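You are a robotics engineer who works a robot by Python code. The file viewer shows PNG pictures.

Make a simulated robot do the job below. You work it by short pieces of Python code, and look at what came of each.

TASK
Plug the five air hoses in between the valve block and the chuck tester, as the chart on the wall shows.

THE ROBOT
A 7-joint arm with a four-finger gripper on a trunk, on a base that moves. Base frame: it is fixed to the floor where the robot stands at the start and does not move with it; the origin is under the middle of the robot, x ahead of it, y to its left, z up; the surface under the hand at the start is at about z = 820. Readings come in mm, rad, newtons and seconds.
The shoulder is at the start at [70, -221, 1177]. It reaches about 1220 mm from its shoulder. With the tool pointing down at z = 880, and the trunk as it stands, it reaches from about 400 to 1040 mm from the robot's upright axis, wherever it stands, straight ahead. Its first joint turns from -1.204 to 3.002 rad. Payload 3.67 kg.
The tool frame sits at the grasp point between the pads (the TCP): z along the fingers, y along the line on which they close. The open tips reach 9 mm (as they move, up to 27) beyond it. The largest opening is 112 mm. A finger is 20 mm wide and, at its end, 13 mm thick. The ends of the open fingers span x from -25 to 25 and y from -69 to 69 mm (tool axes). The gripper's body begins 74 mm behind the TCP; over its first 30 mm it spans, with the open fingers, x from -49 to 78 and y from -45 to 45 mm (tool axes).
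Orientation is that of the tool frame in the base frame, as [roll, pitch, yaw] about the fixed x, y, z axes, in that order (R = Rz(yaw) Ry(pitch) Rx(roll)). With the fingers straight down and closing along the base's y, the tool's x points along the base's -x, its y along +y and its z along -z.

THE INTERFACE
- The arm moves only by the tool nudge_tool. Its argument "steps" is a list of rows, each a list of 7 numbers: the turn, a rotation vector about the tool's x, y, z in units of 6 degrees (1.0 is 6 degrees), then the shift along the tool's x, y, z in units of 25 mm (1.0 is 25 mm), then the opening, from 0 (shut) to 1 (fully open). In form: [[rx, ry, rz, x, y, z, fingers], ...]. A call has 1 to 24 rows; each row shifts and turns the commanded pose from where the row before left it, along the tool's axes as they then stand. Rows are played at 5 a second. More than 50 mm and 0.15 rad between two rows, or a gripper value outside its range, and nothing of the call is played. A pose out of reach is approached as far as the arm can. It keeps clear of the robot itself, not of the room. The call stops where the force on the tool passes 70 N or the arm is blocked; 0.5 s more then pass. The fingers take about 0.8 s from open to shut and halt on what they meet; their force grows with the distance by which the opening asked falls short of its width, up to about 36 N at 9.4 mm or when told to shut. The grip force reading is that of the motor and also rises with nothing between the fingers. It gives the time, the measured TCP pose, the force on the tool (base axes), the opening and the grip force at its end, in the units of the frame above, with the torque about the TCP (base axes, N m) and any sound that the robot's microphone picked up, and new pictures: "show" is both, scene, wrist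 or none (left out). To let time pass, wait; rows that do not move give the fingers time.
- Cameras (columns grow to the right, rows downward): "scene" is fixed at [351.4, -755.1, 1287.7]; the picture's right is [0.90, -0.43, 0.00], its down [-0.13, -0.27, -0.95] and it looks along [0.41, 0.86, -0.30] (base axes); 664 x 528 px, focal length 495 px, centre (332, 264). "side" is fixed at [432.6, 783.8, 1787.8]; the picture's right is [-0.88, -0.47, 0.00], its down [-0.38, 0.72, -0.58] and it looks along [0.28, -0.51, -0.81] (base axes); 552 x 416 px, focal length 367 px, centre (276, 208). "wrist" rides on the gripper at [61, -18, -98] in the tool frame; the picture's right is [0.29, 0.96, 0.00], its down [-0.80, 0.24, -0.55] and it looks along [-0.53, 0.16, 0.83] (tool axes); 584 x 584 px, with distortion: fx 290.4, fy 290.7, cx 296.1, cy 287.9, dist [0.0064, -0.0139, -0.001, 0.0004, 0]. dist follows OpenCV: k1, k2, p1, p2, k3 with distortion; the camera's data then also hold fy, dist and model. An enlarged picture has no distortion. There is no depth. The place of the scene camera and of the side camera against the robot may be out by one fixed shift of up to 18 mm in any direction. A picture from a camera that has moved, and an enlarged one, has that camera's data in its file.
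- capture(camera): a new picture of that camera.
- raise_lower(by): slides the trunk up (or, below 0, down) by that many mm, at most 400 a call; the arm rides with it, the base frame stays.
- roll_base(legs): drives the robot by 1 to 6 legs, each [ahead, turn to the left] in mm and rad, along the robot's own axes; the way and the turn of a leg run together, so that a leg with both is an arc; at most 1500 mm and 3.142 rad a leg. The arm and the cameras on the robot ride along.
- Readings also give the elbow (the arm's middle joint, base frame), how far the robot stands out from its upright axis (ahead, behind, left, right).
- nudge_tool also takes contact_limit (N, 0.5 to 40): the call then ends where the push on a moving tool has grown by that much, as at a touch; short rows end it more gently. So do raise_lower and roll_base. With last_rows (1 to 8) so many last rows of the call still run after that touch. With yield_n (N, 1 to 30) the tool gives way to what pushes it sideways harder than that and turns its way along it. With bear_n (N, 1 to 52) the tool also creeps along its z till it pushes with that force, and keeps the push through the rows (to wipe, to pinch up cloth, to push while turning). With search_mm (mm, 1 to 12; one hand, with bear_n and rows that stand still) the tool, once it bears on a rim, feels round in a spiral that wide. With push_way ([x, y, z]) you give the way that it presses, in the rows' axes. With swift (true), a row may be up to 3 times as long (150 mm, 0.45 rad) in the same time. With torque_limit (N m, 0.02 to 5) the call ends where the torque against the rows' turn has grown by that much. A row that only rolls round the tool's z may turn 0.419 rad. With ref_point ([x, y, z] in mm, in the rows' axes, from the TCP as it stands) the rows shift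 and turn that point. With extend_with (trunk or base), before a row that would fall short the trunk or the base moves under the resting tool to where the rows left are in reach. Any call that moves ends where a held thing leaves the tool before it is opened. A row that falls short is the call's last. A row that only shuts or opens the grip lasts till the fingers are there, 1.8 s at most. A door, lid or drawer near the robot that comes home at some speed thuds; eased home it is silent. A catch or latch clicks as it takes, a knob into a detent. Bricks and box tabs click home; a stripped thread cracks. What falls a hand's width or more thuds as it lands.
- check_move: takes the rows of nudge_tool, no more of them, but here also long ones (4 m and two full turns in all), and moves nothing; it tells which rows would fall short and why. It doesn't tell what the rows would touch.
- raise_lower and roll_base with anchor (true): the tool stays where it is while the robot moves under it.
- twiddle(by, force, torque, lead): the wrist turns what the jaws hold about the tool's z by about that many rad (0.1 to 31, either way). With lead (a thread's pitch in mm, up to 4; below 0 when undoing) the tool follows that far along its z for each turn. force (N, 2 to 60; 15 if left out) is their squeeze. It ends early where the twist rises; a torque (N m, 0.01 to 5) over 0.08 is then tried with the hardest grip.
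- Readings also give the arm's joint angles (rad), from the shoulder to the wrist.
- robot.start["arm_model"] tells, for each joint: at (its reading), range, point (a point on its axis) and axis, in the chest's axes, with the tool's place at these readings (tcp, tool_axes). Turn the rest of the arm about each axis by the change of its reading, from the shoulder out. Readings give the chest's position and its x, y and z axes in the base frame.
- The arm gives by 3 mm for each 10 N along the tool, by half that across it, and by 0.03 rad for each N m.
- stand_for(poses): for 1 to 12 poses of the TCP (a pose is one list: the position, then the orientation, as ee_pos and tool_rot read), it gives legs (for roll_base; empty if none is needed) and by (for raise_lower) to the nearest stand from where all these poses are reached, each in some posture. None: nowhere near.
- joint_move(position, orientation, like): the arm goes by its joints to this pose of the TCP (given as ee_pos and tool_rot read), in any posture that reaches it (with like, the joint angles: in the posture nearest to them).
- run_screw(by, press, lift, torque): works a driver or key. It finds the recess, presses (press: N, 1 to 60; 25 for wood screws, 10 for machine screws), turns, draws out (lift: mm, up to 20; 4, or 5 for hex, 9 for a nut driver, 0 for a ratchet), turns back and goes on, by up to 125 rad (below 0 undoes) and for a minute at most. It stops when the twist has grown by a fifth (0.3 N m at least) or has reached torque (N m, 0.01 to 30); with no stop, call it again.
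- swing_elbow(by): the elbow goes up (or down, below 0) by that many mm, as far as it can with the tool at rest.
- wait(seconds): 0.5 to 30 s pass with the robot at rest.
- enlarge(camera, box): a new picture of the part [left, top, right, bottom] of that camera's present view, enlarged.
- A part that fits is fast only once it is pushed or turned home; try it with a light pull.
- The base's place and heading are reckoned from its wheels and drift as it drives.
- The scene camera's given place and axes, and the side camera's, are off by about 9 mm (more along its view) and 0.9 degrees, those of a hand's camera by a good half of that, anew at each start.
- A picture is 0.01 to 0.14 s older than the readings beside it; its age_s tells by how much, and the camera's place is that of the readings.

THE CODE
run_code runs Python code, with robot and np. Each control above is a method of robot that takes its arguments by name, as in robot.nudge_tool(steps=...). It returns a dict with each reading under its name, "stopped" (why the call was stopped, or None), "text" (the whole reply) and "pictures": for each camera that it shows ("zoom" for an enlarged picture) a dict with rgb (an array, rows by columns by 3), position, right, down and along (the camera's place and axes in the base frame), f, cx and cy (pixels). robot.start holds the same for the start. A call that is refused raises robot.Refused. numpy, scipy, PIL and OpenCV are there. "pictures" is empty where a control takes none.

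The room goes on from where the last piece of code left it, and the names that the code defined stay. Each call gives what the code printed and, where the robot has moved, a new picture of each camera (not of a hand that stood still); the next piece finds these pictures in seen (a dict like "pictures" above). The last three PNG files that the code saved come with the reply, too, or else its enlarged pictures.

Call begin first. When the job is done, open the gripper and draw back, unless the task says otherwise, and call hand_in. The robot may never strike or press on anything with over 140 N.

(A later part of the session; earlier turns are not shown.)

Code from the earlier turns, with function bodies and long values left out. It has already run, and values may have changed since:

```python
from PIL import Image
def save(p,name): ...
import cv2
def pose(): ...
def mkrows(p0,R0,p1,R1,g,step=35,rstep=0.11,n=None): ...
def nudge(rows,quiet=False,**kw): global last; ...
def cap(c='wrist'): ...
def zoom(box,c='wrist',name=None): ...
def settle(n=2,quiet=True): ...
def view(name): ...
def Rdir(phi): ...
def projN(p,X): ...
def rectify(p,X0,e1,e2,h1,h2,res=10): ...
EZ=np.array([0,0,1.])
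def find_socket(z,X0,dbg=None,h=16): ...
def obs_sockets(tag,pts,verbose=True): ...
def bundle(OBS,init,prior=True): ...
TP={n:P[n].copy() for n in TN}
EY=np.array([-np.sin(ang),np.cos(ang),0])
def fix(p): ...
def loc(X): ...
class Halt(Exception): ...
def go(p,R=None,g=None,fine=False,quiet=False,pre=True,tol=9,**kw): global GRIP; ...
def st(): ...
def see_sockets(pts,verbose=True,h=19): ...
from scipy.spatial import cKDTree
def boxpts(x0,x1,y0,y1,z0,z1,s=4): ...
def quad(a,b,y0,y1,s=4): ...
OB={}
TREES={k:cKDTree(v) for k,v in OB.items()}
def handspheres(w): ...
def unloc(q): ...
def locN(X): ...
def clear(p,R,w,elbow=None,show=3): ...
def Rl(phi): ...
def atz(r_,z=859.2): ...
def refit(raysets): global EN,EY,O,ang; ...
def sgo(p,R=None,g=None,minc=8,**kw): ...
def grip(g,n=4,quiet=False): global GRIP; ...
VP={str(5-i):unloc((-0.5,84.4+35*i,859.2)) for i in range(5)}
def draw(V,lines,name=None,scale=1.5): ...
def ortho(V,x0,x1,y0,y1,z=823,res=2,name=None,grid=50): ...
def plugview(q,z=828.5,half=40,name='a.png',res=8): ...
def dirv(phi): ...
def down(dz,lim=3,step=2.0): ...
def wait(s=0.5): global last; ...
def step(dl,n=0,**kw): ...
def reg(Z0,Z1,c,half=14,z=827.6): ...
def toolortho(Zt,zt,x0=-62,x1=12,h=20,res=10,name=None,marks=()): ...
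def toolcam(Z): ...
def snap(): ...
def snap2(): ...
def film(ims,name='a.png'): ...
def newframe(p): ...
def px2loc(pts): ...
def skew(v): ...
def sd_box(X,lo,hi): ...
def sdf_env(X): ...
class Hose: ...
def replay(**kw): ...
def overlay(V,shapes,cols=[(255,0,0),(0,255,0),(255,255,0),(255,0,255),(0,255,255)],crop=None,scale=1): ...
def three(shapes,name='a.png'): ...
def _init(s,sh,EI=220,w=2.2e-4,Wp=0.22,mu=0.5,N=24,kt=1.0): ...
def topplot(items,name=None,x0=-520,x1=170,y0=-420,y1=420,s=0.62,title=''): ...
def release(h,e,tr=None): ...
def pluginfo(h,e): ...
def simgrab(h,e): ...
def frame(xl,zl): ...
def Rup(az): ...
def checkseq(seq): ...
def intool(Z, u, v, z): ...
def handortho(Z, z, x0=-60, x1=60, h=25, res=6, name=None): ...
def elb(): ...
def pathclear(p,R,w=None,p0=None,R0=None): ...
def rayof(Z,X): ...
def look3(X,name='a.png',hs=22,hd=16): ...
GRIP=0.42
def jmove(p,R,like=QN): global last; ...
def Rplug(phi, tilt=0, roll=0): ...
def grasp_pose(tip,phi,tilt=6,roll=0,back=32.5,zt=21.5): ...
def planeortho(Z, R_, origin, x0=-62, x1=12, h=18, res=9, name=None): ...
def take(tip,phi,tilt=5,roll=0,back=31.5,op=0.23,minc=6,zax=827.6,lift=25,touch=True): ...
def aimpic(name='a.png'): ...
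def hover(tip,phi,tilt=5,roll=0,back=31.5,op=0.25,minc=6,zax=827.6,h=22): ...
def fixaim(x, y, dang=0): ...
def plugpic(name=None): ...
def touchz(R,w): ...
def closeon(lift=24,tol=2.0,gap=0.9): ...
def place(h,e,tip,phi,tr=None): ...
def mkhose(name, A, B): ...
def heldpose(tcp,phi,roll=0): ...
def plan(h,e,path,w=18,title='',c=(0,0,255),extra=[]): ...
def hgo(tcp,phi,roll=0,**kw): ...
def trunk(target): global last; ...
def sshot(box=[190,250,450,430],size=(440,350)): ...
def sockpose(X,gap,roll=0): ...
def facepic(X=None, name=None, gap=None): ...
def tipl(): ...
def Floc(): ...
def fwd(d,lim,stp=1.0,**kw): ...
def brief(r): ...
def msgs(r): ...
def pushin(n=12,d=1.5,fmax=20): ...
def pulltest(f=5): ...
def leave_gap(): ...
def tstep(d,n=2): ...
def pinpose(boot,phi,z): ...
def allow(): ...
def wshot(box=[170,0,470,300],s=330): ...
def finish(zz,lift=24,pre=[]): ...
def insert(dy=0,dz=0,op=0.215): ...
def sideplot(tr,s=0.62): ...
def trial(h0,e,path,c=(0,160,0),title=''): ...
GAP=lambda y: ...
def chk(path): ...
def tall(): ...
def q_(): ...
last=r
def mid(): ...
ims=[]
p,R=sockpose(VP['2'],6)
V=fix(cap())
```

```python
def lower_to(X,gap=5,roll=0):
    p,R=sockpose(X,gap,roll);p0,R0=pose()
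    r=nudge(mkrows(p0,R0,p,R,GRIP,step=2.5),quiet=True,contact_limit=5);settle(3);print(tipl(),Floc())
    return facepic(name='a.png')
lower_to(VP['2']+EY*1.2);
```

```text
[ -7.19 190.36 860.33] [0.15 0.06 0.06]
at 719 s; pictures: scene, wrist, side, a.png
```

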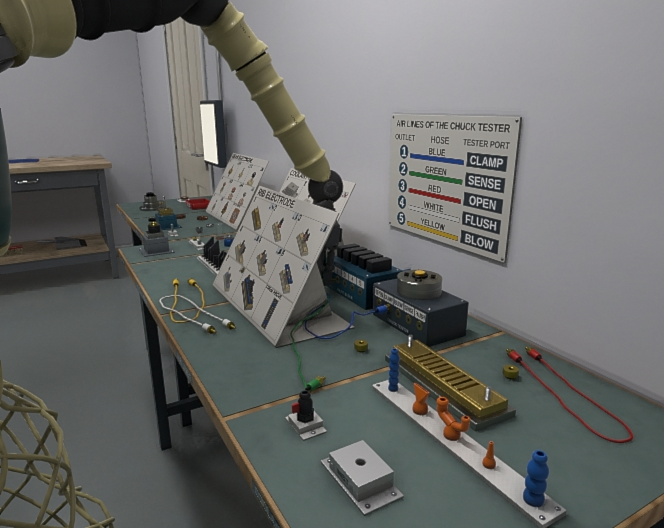

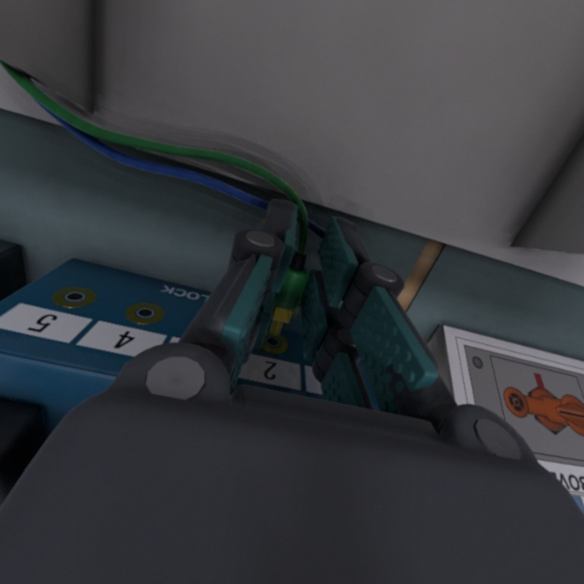

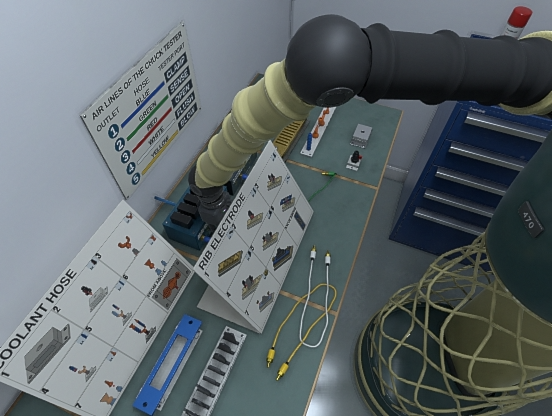

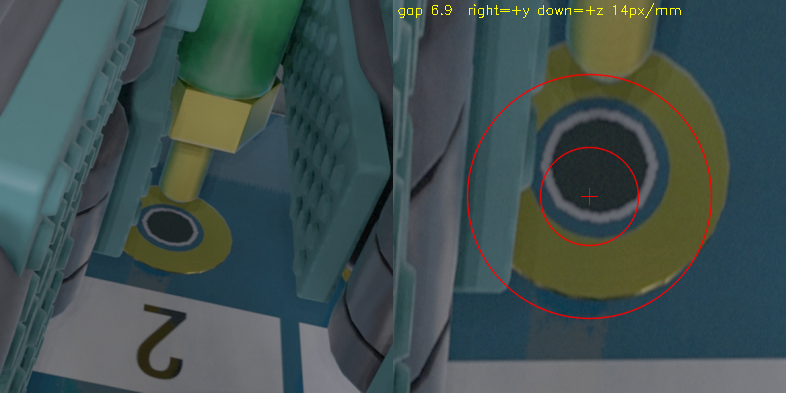

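```python
insert(0.5,-1.4,op=0.205)
def addplug(y):
    OB['plugs']=np.vstack([OB['plugs'],boxpts(-37,0,y-8.5,y+8.5,851,868)]);TREES['plugs']=cKDTree(OB['plugs'])
leave_gap();addplug(189.4);q_()
trunk(170)
sgo(unloc((-270,-190,980)),Rplug(0,0),g=0.7)
V=fix(cap());ortho(V,-400,0,-330,70,res=1.6,name='b.png');
```

```text
touch [  4.77 190.14 859.3 ] [-4.24 -0.7   0.91]
6 [ 12.58 190.38 859.48] [-9.38  0.13  0.78] ['heard: snap']
home [ 14.24 189.81 860.1 ] [-18.66   0.7    3.29] snap True
pull [ 14.24 189.68 860.18] [ 5.74  0.55 -2.06] []
relaxed [ 14.25 189.86 860.19] [-0.43 -0.35  1.09]
22.6 [-0.24  0.01  0.2 ]
[ -67.   -107.79  990.8 ] elbow [-259.88  -48.1  1650.1 ] [ 2.21  0.28 -0.35  1.85  0.2  -0.36 -1.38] [-0.2   0.06  0.28]
pos [650.2 -68.3 981.4] loc [-270.62 -188.69  981.4 ] xdir -175.8 z [-0.01 -0.   -1.  ] F [-0.06, 0.33, -0.21] w 78.1 gf 0.0 q [ 2.62  0.17 -0.67  2.38  0.66 -0.33 -0.84]
    path clearance (51.5, 'body', 'board', 0.05) now [(71.8, 'fingers', 'rack')]
at 767 s; pictures: scene, wrist, side, a.png, b.png
```

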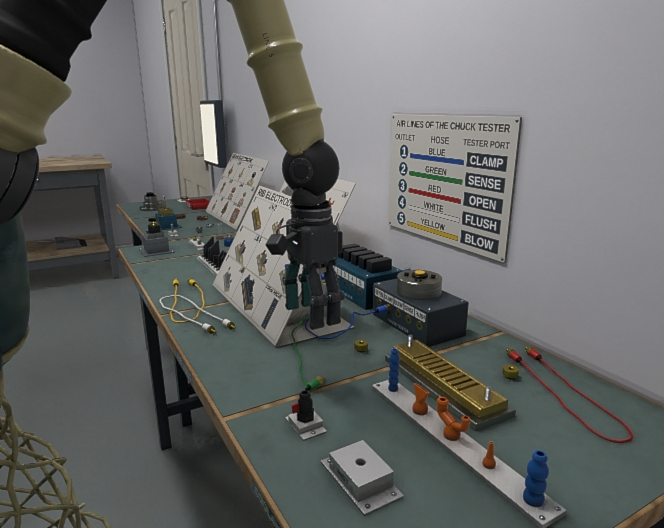

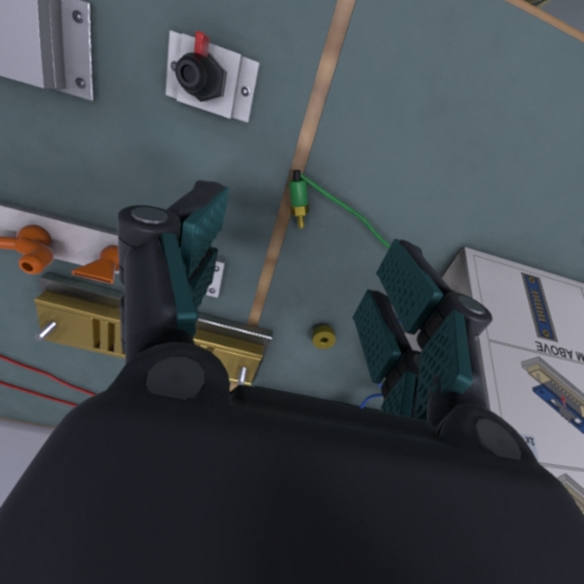

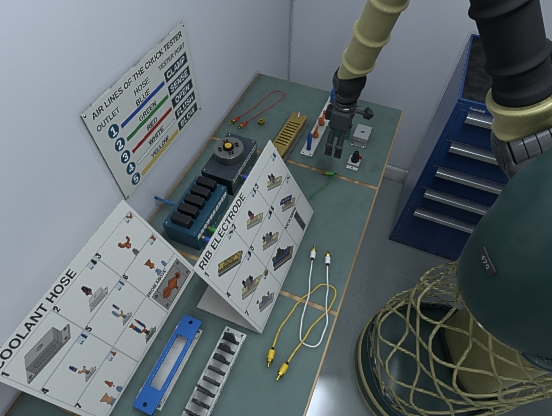

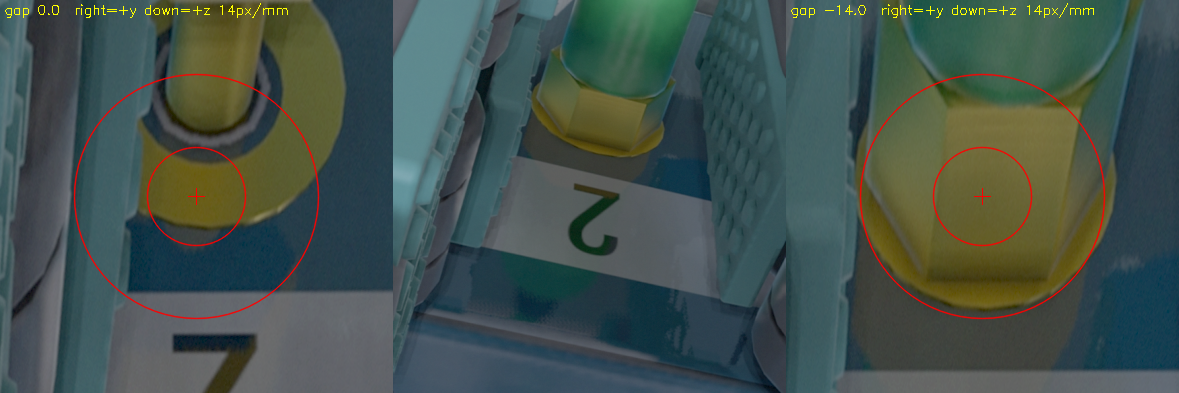

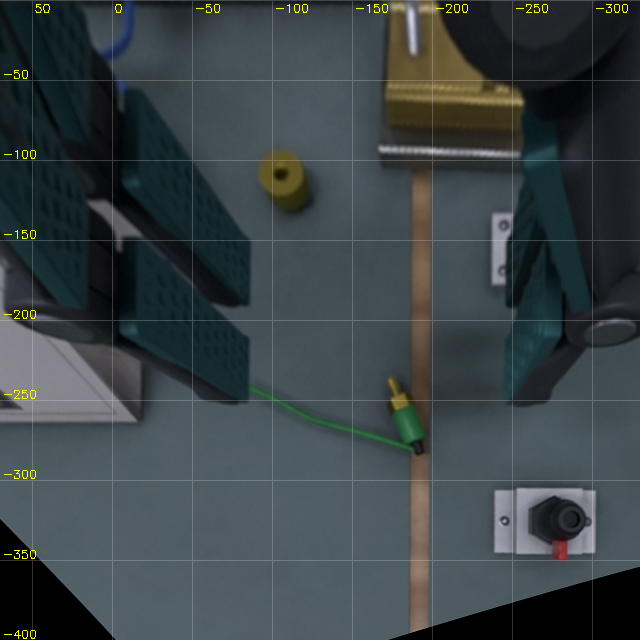

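```python
V=fix(cap());save(V,'w.png')
Z=plugview((-260,-180),z=826,half=70,res=5,name='a.png')
save(cap('side'),'s.png')
st()
```

```text
pos [650.2 -68.3 981.4] loc [-270.62 -188.69  981.4 ] xdir -175.8 z [-0.01 -0.   -1.  ] F [-0.06, 0.33, -0.21] w 78.1 gf 0.0 q [ 2.62  0.17 -0.67  2.38  0.66 -0.33 -0.84]
at 767 s; pictures: w.png, a.png, s.png
```

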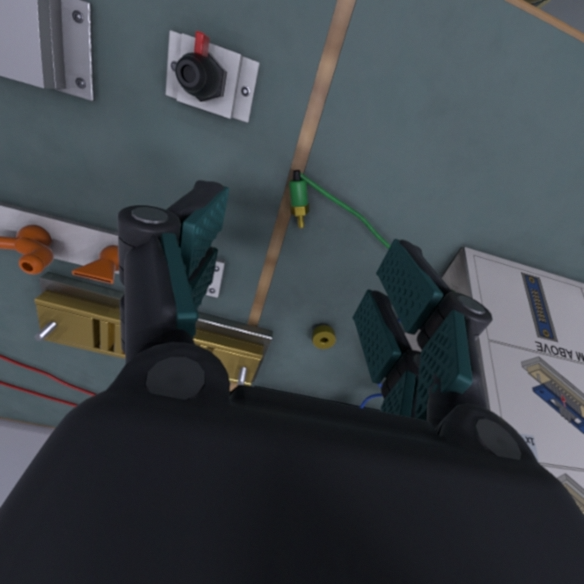

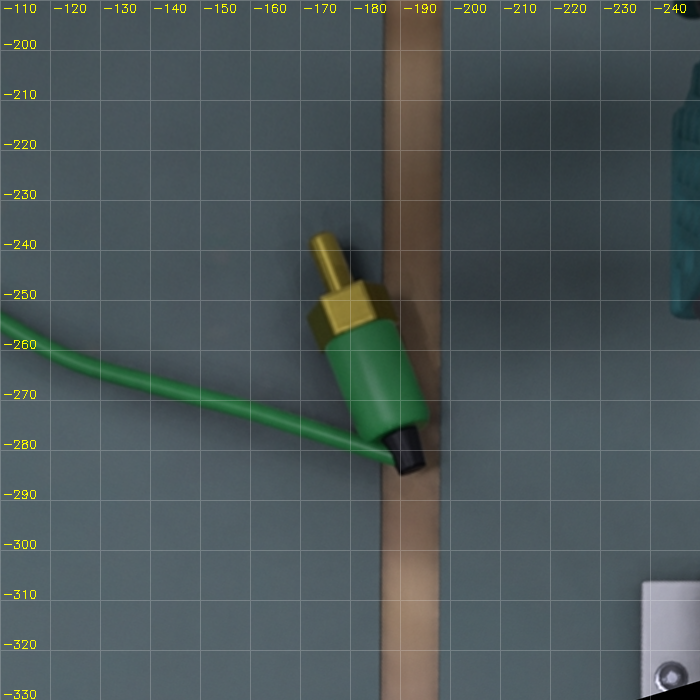

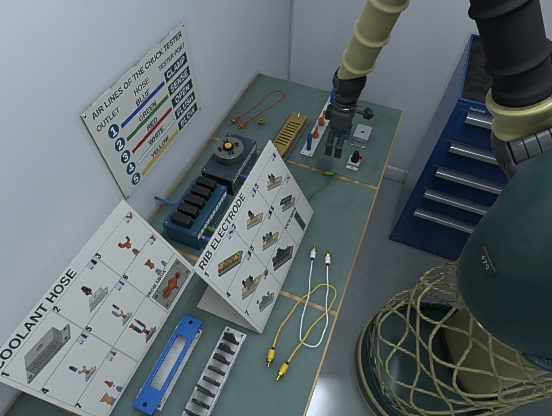

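```python
print(OB.keys(), last['trunk travel left (down, up)'])
boot=np.array([-284,-192.3]);phi=21
grip(0.125,4,quiet=True)
p,R=pinpose(boot,phi,875)
sgo(p,R,step=15)
print(touchz(R,14))
Z=zoom([200,120,400,320]);handortho(Z,827.6,x0=-30,x1=80,h=25,res=6,name='a.png')
```

```text
dict_keys(['board', 'gusset', 'tester', 'chuck', 'valve', 'easel2', 'elec', 'nut', 'rack', 'plugs']) [-670.0, 170.0]
pos [695.4 -45.7 874.4] loc [-223.81 -169.63  874.4 ] xdir -154.4 z [ 0.  0. -1.] F [-0.09, -0.19, 0.17] w 13.5 gf 0.1 q [ 2.44  0.36 -0.49  2.25  0.51 -0.13 -1.01]
    path clearance (64.1, 'fingers', 'rack', 0.4) now [(79.5, 'cam', 'rack')]
847.7
at 771 s; pictures: scene, wrist, side, a.png
```

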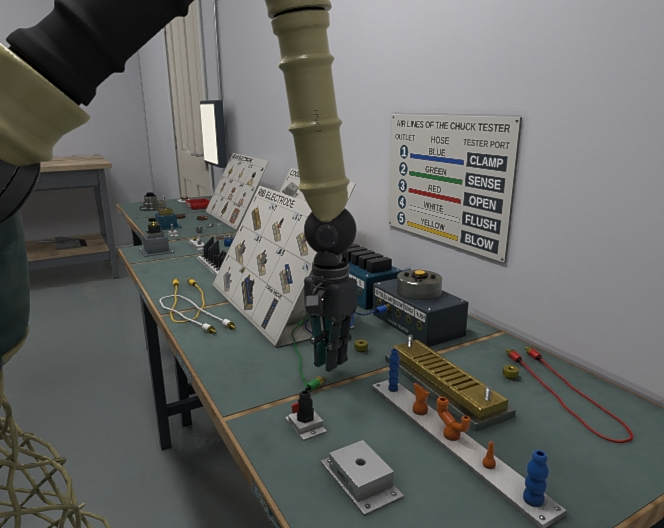

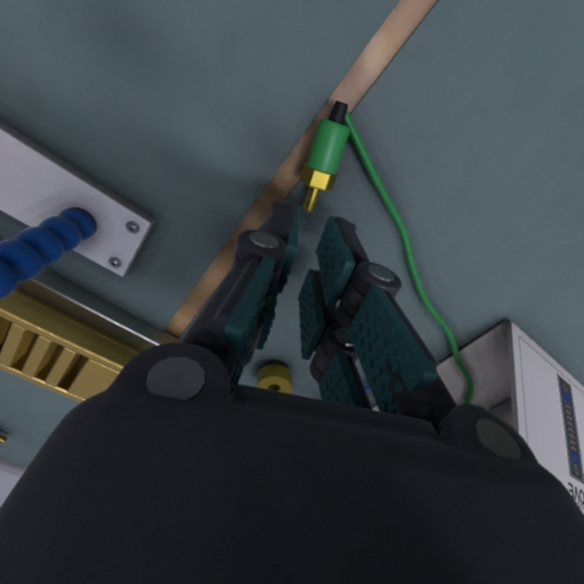

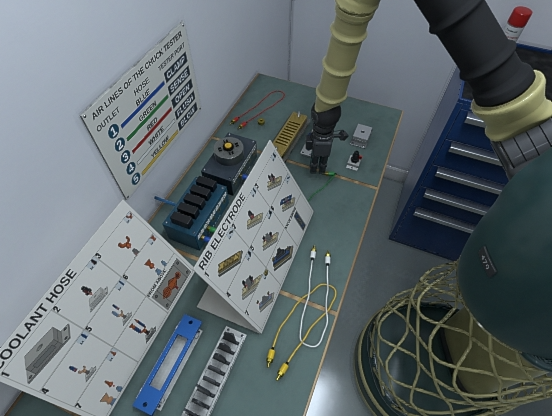

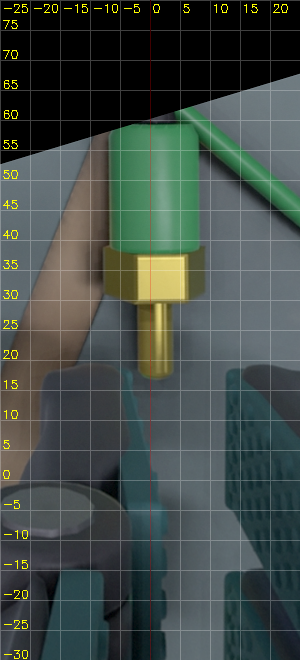

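```python
tstep((3,0,0),2)
step((0,0,-14),1)
r=down(18,lim=3.5,step=1.0);print(pose()[0][2],last['force'])
step((0,0,0.8),2)
grip(0.0,6)
Z=zoom([200,120,400,320]);handortho(Z,827.6,x0=-30,x1=80,h=25,res=6,name='a.png')
```

```text
t 776.0 F [1.5, -0.3, 1.1] ['stopped in row 17: the force on the tool changed by as much as was asked; the commanded pose now lies on the r']
846.7 [1.5, -0.3, 1.1]
pos [692.9 -44.6 846.4] loc [-226.22 -168.34  846.4 ] xdir -154.4 z [ 0.  0. -1.] F [-0.01, 0.12, 0.22] w 6.0 gf 34.3 q [ 2.39  0.41 -0.45  2.24  0.5  -0.08 -1.01]
at 779 s; pictures: scene, wrist, side, a.png
```

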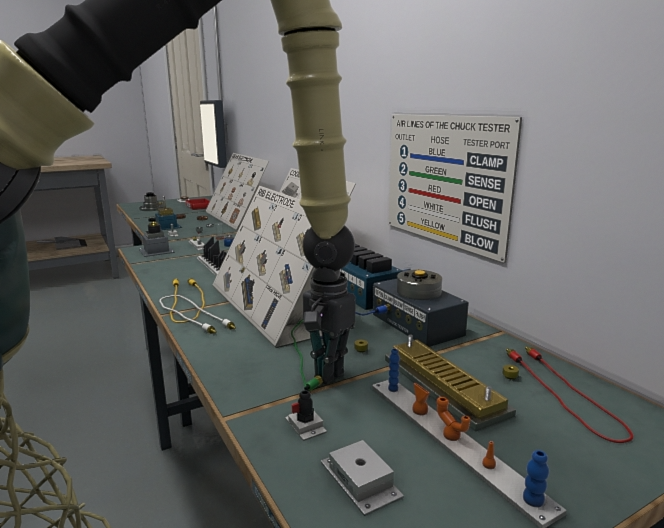

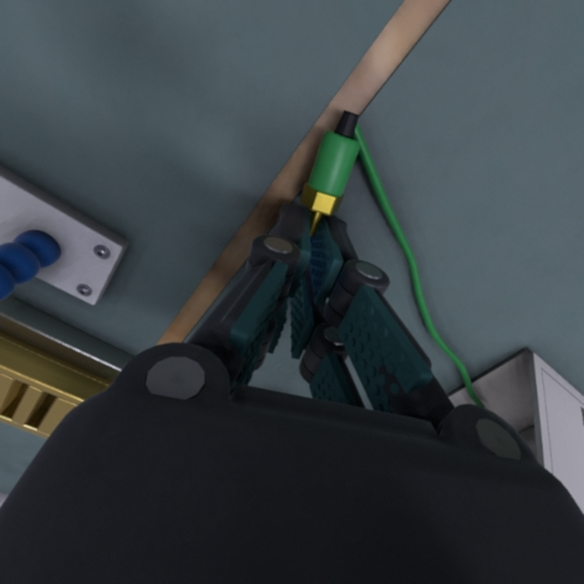

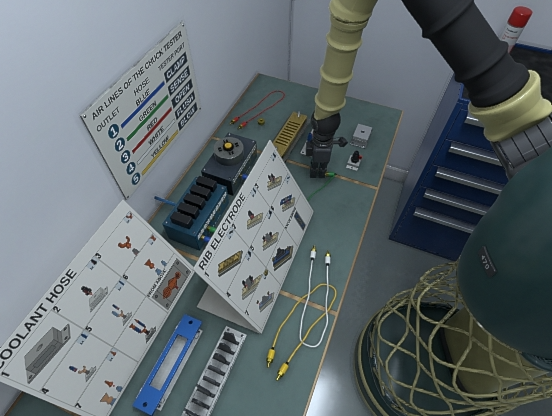

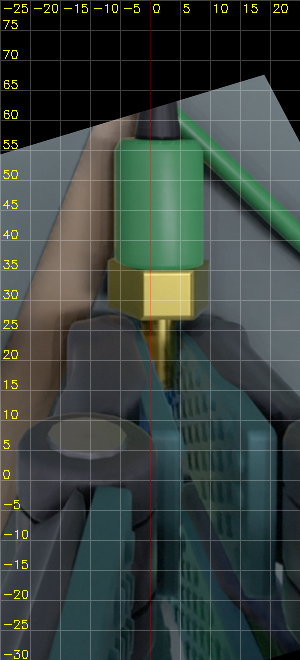

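```python
step((0,0,4),1)
ims=[]
for b,ph in [((-275,-188),0),((-262,-182),-22),((-248,-178),-42)]:
    sgo(*pinpose(b,ph,851),step=8,rstep=0.06,quiet=True);ims.append(wshot([200,0,500,300]))
st();elb()
Image.fromarray(np.hstack(ims)).save('a.png')
```

```text
pos [724.6 -96.8 850.4] loc [-198.62 -222.82  850.4 ] xdir 142.3 z [-0.  0. -1.] F [0.01, -0.25, -0.35] w 6.0 gf 34.5 q [ 2.33  0.34 -0.59  2.15  1.   -0.26 -0.43]
elbow [-282.29 -102.04 1533.4 ] [(25.2, 'fingers', 'rack'), (33.2, 'body', 'rack')] trunk [-670.0, 170.0]
at 786 s; pictures: scene, wrist, side, a.png
```

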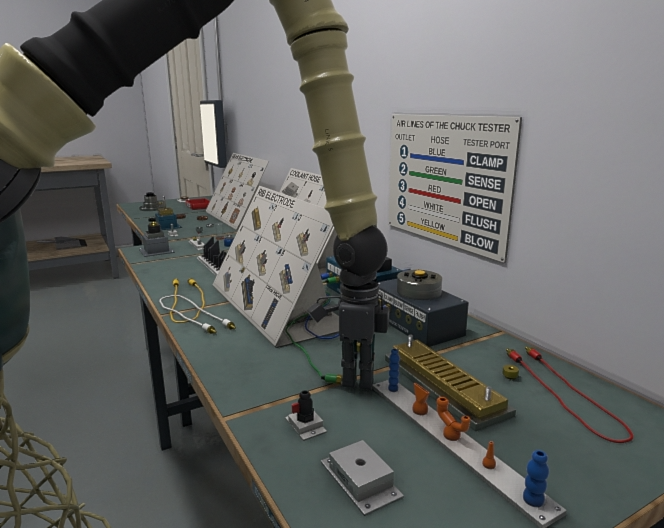

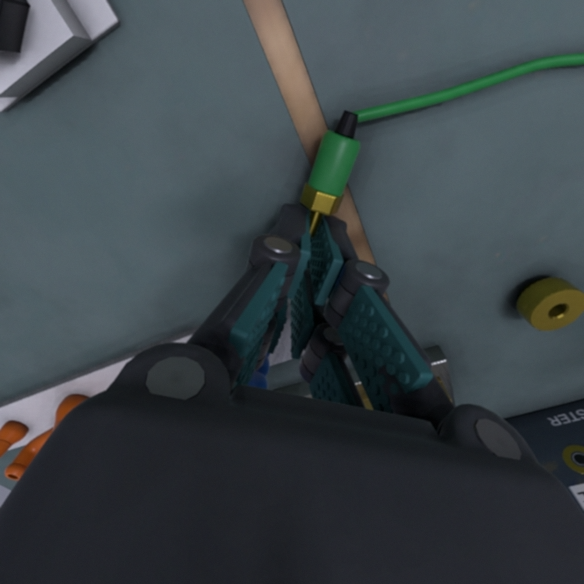

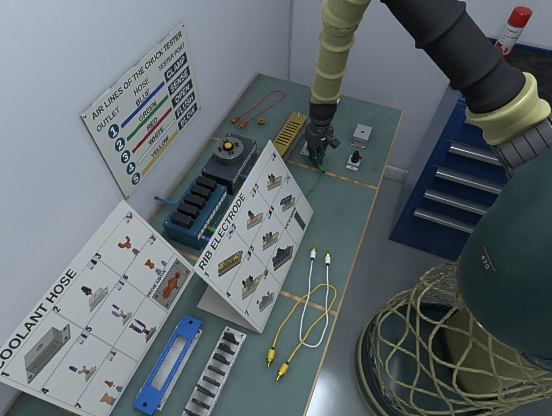

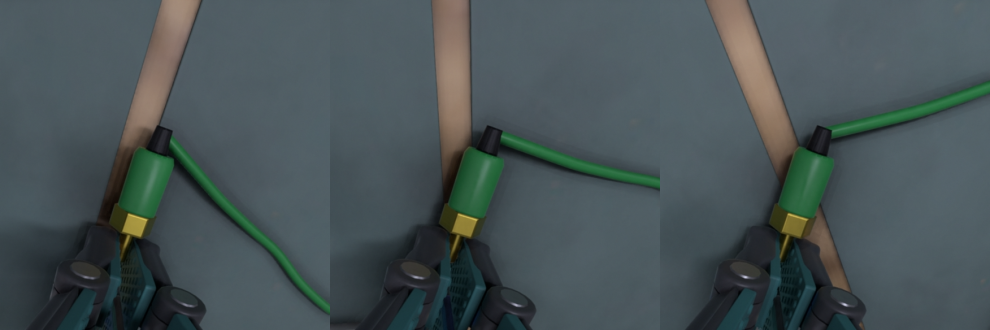

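```python
ims=[]
for b,ph in [((-248,-176),-58),((-248,-175),-72)]:
    sgo(*pinpose(b,ph,851),step=8,rstep=0.06,quiet=True);ims.append(wshot([200,0,500,300]))
st();elb()
z=pose()[0][2];step((0,0,847.2-z),2)
grip(0.125,5);step((0,0,12),0);step((0,0,12),2)
ims.append(wshot([200,0,500,300]))
Image.fromarray(np.hstack(ims)).save('b.png')
Z=plugview((-240,-195),z=827.6,half=50,res=6,name='a.png')
```

```text
pos [ 695.8 -113.6  851.9] loc [-228.63 -237.36  851.9 ] xdir 112.3 z [ 0.  0. -1.] F [0.12, -0.28, -0.19] w 6.0 gf 34.3 q [ 2.34  0.35 -0.63  2.21  1.2  -0.25 -0.15]
elbow [-287.09 -112.2  1534.2 ] [(30.9, 'fingers', 'rack'), (32.3, 'body', 'rack')] trunk [-670.0, 170.0]
pos [ 696.6 -115.8  847.7] loc [-228.   -239.61  847.7 ] xdir 112.3 z [ 0.  0. -1.] F [-0.22, 0.07, 0.14] w 13.9 gf 0.0 q [ 2.34  0.36 -0.63  2.21  1.2  -0.24 -0.15]
at 794 s; pictures: scene, wrist, side, b.png, a.png
```

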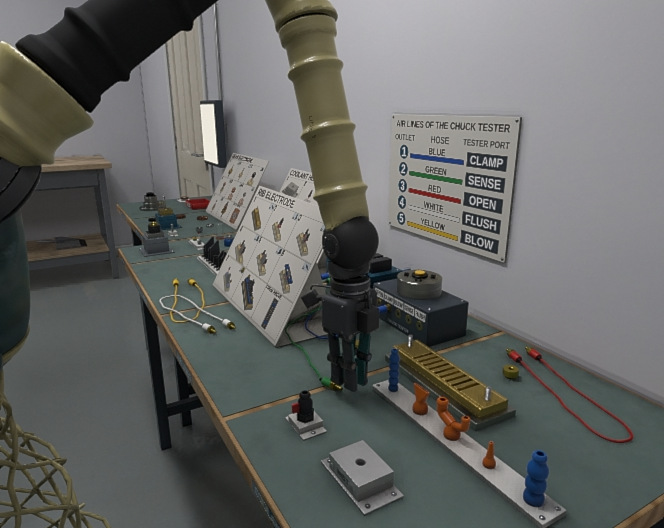

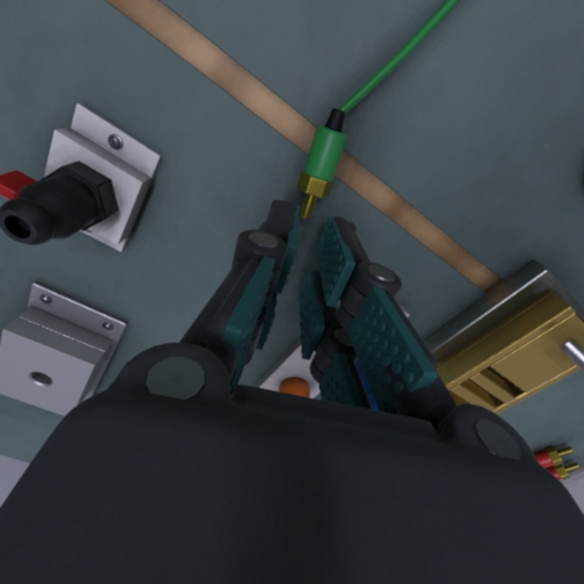

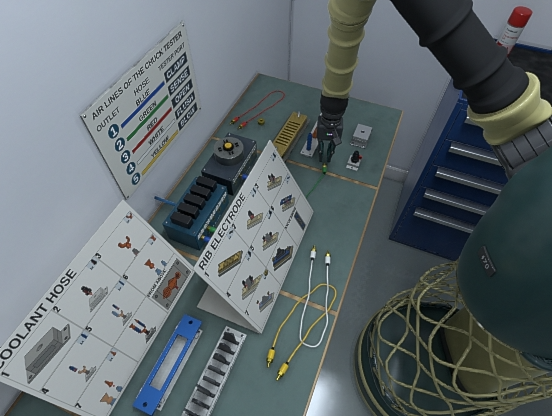

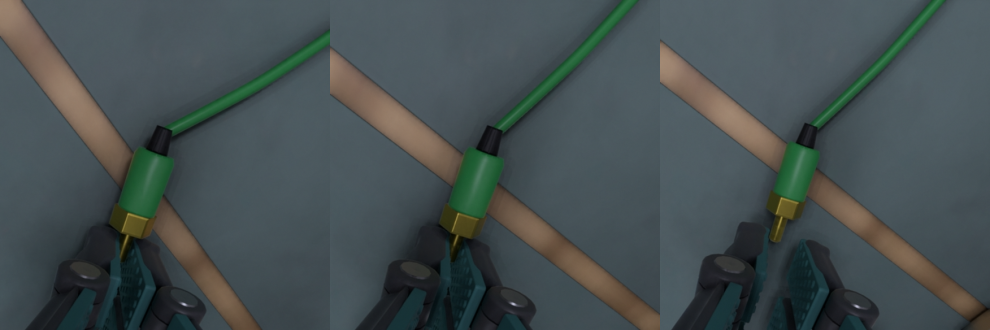

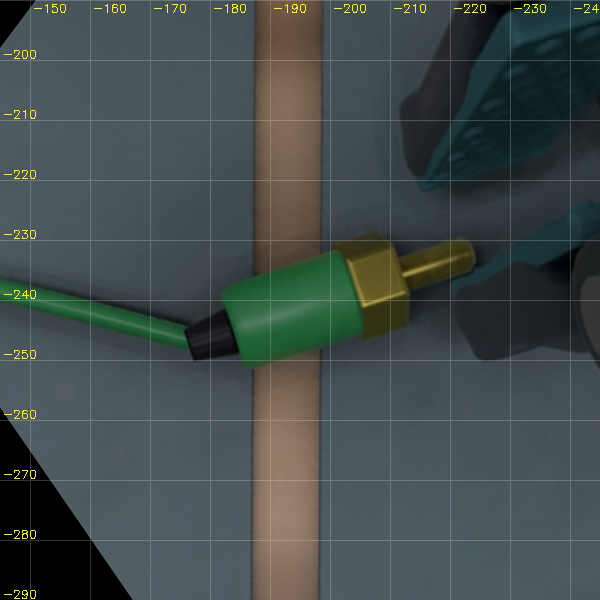

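```python
hover((-232.5,-223.5),-72.5,tilt=5,h=24)
```

```text
pos [674.1 -57.3 872.8] loc [-245.94 -179.56  872.8 ] xdir 112.2 z [-0.03  0.07 -1.  ] F [-0.4, -0.43, 0.19] w 28.0 gf 0.1 q [ 2.37  0.27 -0.59  2.27  1.2  -0.33 -0.08]
    path clearance (37.5, 'fingers', 'rack', 0.2) now [(55.4, 'fingers', 'rack')]
at grasp (47.0, 'body', 'rack', 1.0)
at 797 s; pictures: scene, wrist, side, a.png
```

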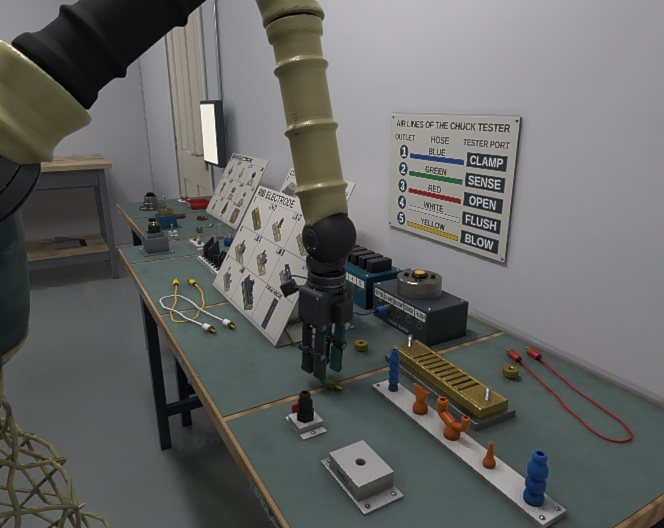

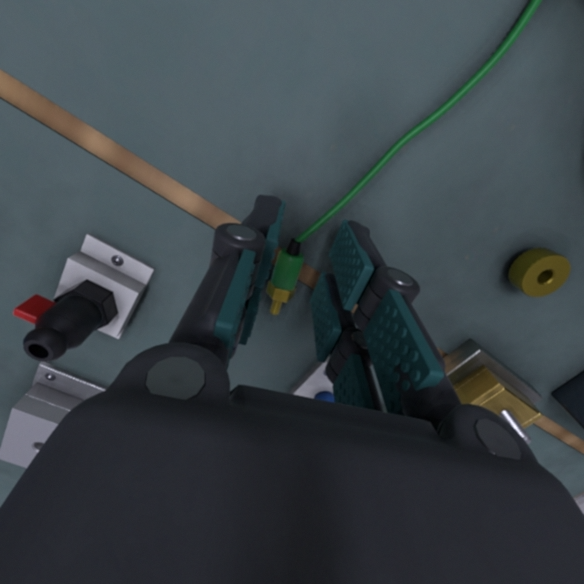

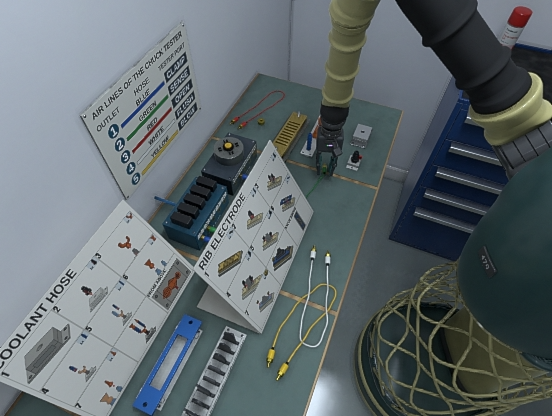

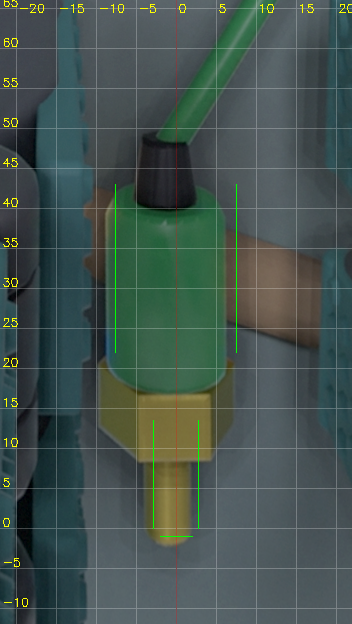

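```python
fixaim(-1.2,-1.0,0)
closeon()
```

```text
t 801.9 F [0.5, 0.5, 1.8] ['stopped in row 16: the force on the tool changed by as much as was asked; the commanded pose now lies on the r']
touch z 849.7 planned 849.6 [0.5, 0.5, 1.8]
pos [673.6 -60.6 850.1] loc [-246.69 -182.81  850.1 ] xdir 112.2 z [-0.03  0.08 -1.  ] F [-0.05, 0.01, 0.19] w 17.2 gf 36.0 q [ 2.35  0.34 -0.56  2.26  1.24 -0.27 -0.14]
pos [673.5 -59.2 874.2] loc [-246.68 -181.41  874.2 ] xdir 112.2 z [-0.03  0.08 -1.  ] F [0.43, -0.24, -0.08] w 17.2 gf 35.8 q [ 2.37  0.27 -0.6   2.28  1.2  -0.34 -0.08]
tip in tool [-46.41   1.3   19.11]
at 806 s; pictures: scene, wrist, side, a.png
```

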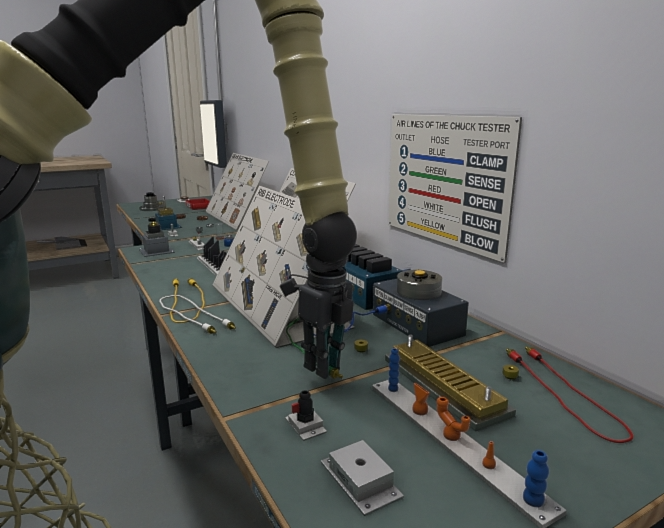

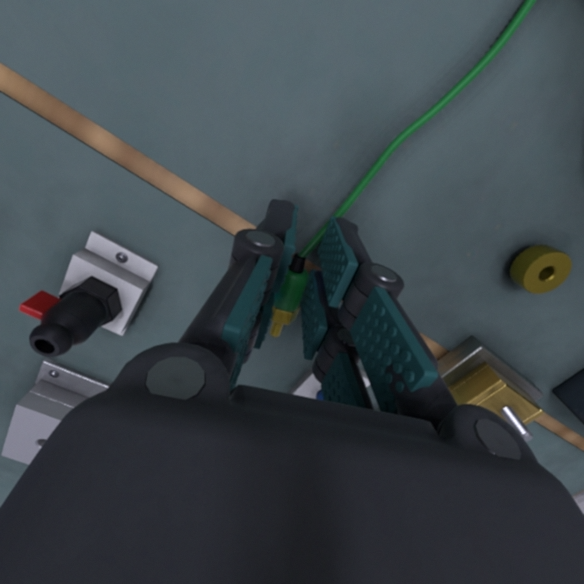

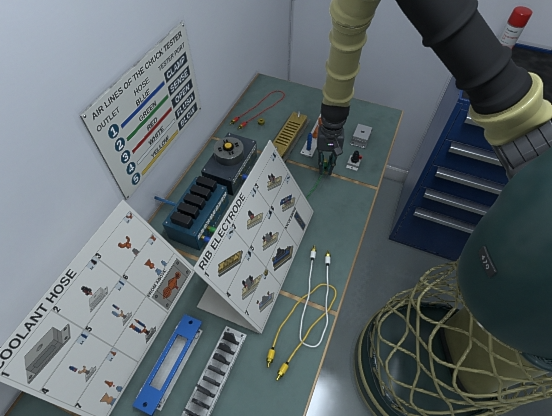

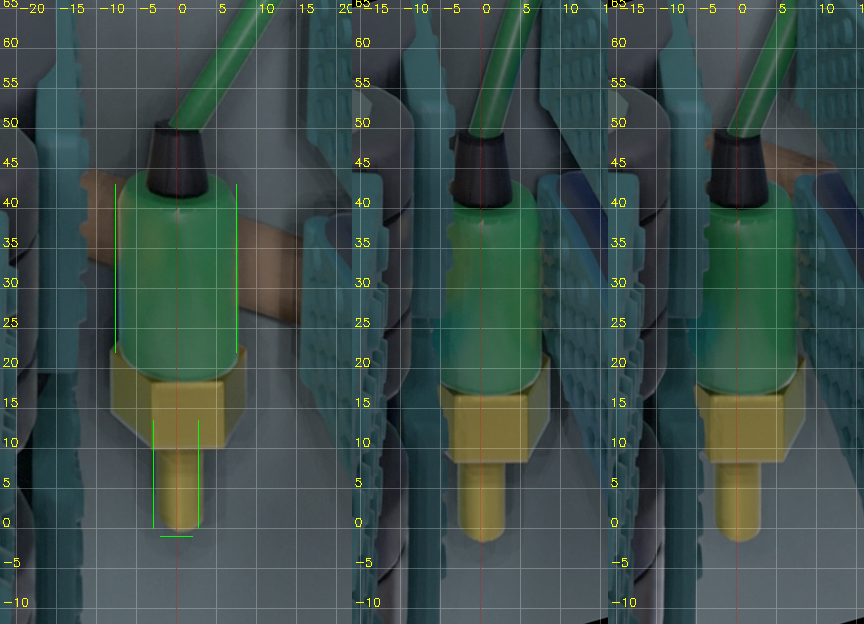

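```python
print(TP.keys(),{k:loc(v) for k,v in TP.items()})
ims=[]
for w in [((-230,-170,915),-55),((-180,-155,935),-35),((-120,-130,935),-15),((-75,-108,915),0)]:
    hgo(*w,quiet=True);ims.append(sshot([230,270,450,420],(440,300)))
st();elb()
Image.fromarray(np.vstack([np.hstack(ims[:2]),np.hstack(ims[2:])])).save('a.png')
```

```text
dict_keys(['FLUSH', 'SENSE', 'BLOW', 'CLAMP', 'OPEN']) {'FLUSH': array([   0. , -140. ,  859.2]), 'SENSE': array([  -0. , -105. ,  859.2]), 'BLOW': array([ -0. , -70. , 859.2]), 'CLAMP': array([  0. , -35. , 859.2]), 'OPEN': array([  0. ,   0. , 859.2])}
pos [839.   25.8 917.1] loc [ -75.15 -109.37  917.1 ] xdir -175.6 z [-0.09 -0.   -1.  ] F [0.13, -0.39, -0.31] w 17.2 gf 35.5 q [ 2.28  0.11 -0.53  1.88  0.6  -0.62 -0.51]
elbow [-298.93   19.2  1530.7 ] [(50.6, 'fingers', 'tester'), (53.9, 'fingers', 'plugs')] trunk [-670.0, 170.0]
at 816 s; pictures: scene, wrist, side, a.png
```

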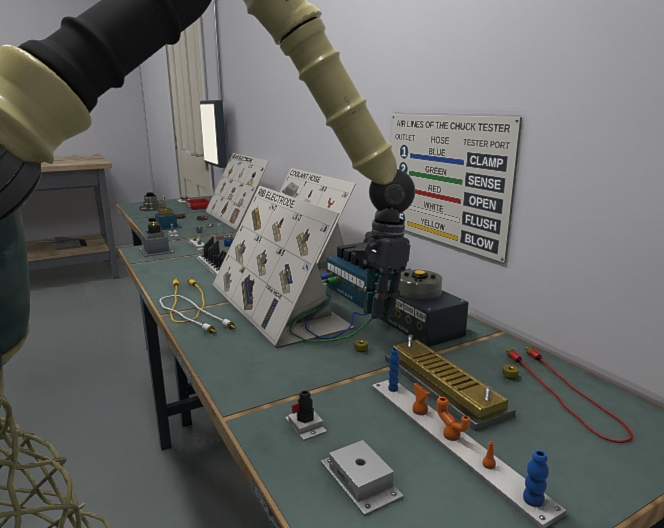

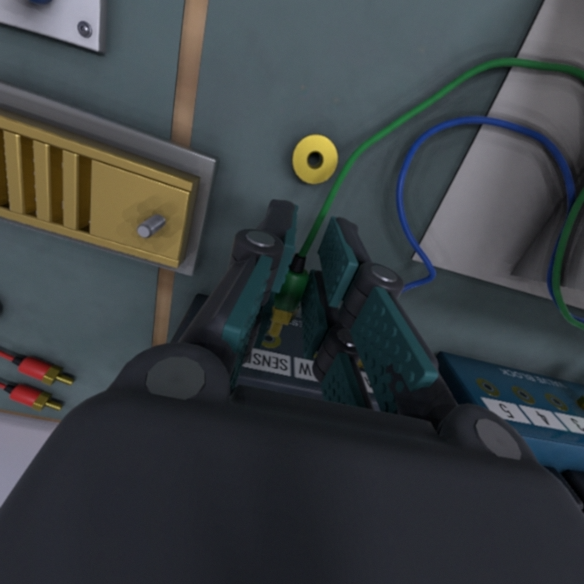

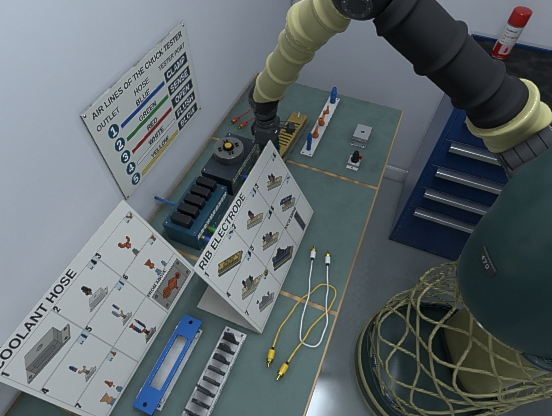

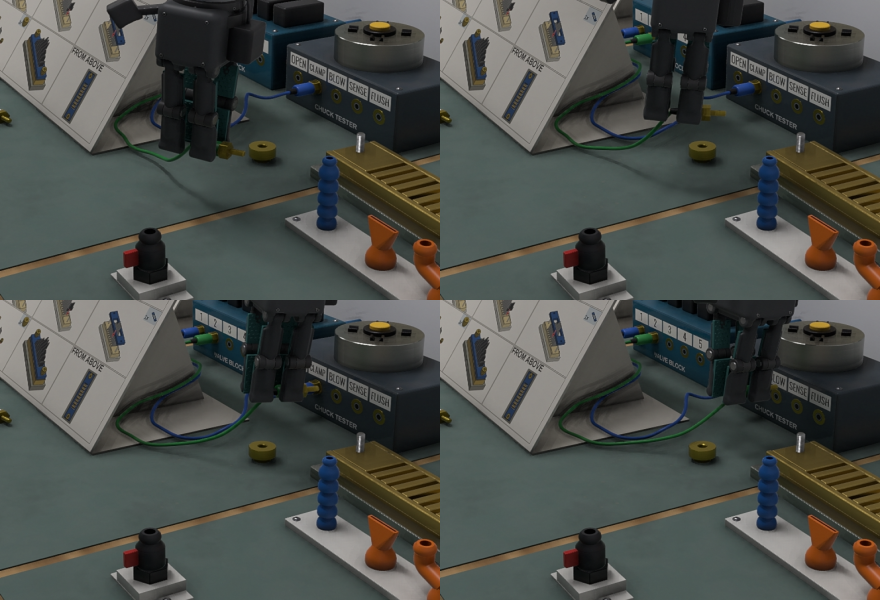

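```python
p,R=sockpose(TP['SENSE'],6)
sgo(p+EZ*15,R,step=10)
lower_to(TP['SENSE'],6);
```

```text
pos [863.4  32.6 895.7] loc [ -50.29 -104.46  895.7 ] xdir -175.8 z [-0.09 -0.01 -1.  ] F [-0.11, 0.25, -0.17] w 17.2 gf 35.8 q [ 2.22  0.12 -0.52  1.8   0.59 -0.65 -0.48]
    path clearance (24.5, 'fingers', 'tester', 1.0) now [(24.0, 'fingers', 'tester')]
[  -4.76 -106.41  860.17] [ 0.03 -0.03 -0.18]
at 820 s; pictures: scene, wrist, side, a.png
```

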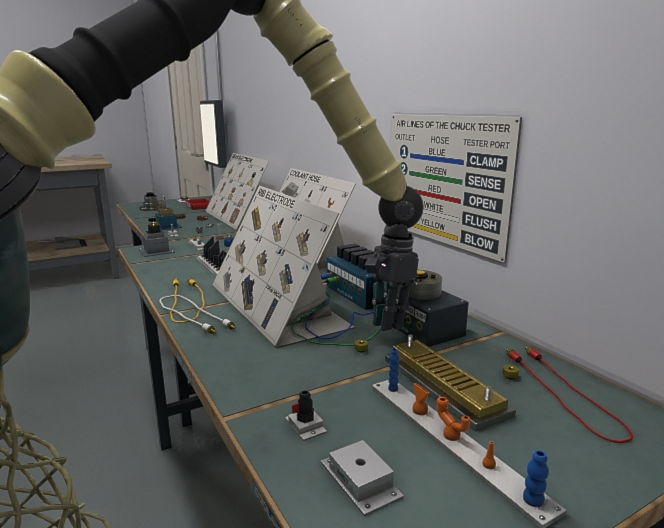

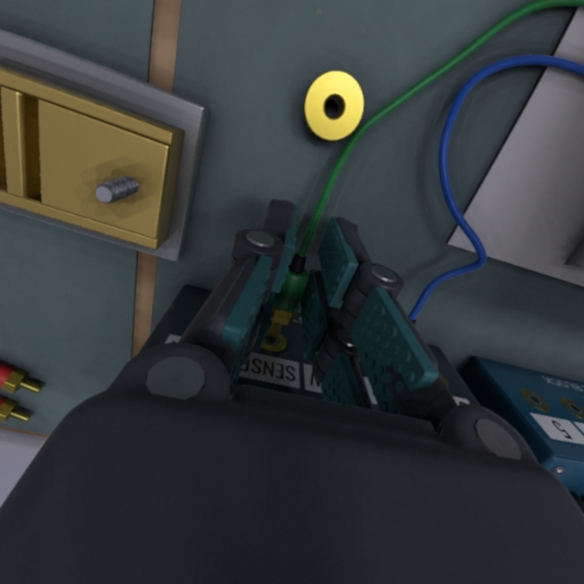

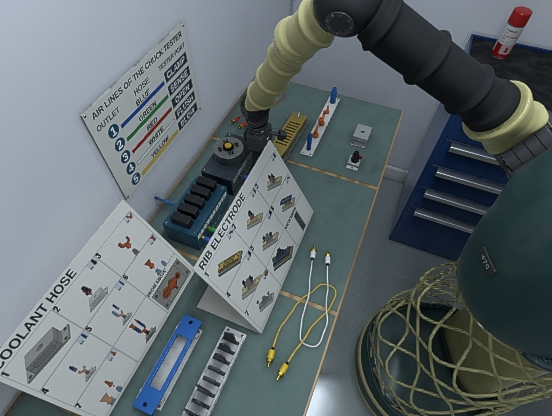

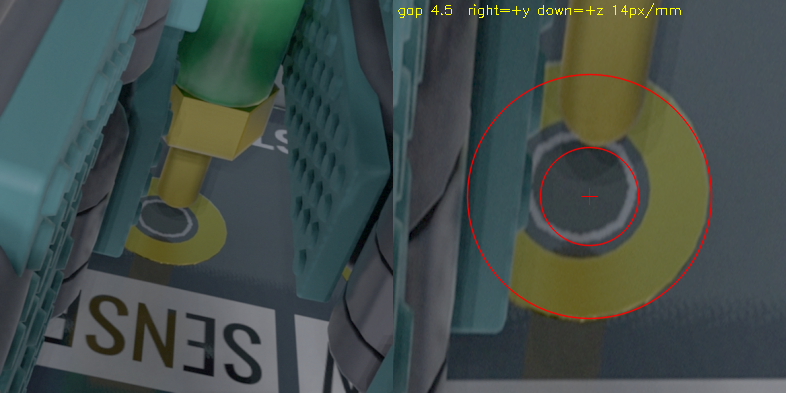

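```python
insert(0,0,op=0.215)
```

```text
touch [   4.55 -105.32  859.47] [-3.5  -0.31  1.29]
7 [  12.35 -105.14  860.15] [-10.24   1.    -3.46] ['heard: snap']
home [  12.86 -105.23  860.15] [-18.64   0.37  -0.46] snap True
pull [  14.33 -105.93  859.22] [ 7.55 -0.79  0.5 ] []
relaxed [  14.24 -105.91  859.17] [ 2.37 -0.38 -0.45]
24.0 [ 0.22 -0.05  0.02]
at 850 s; pictures: scene, wrist, side, a.png
```

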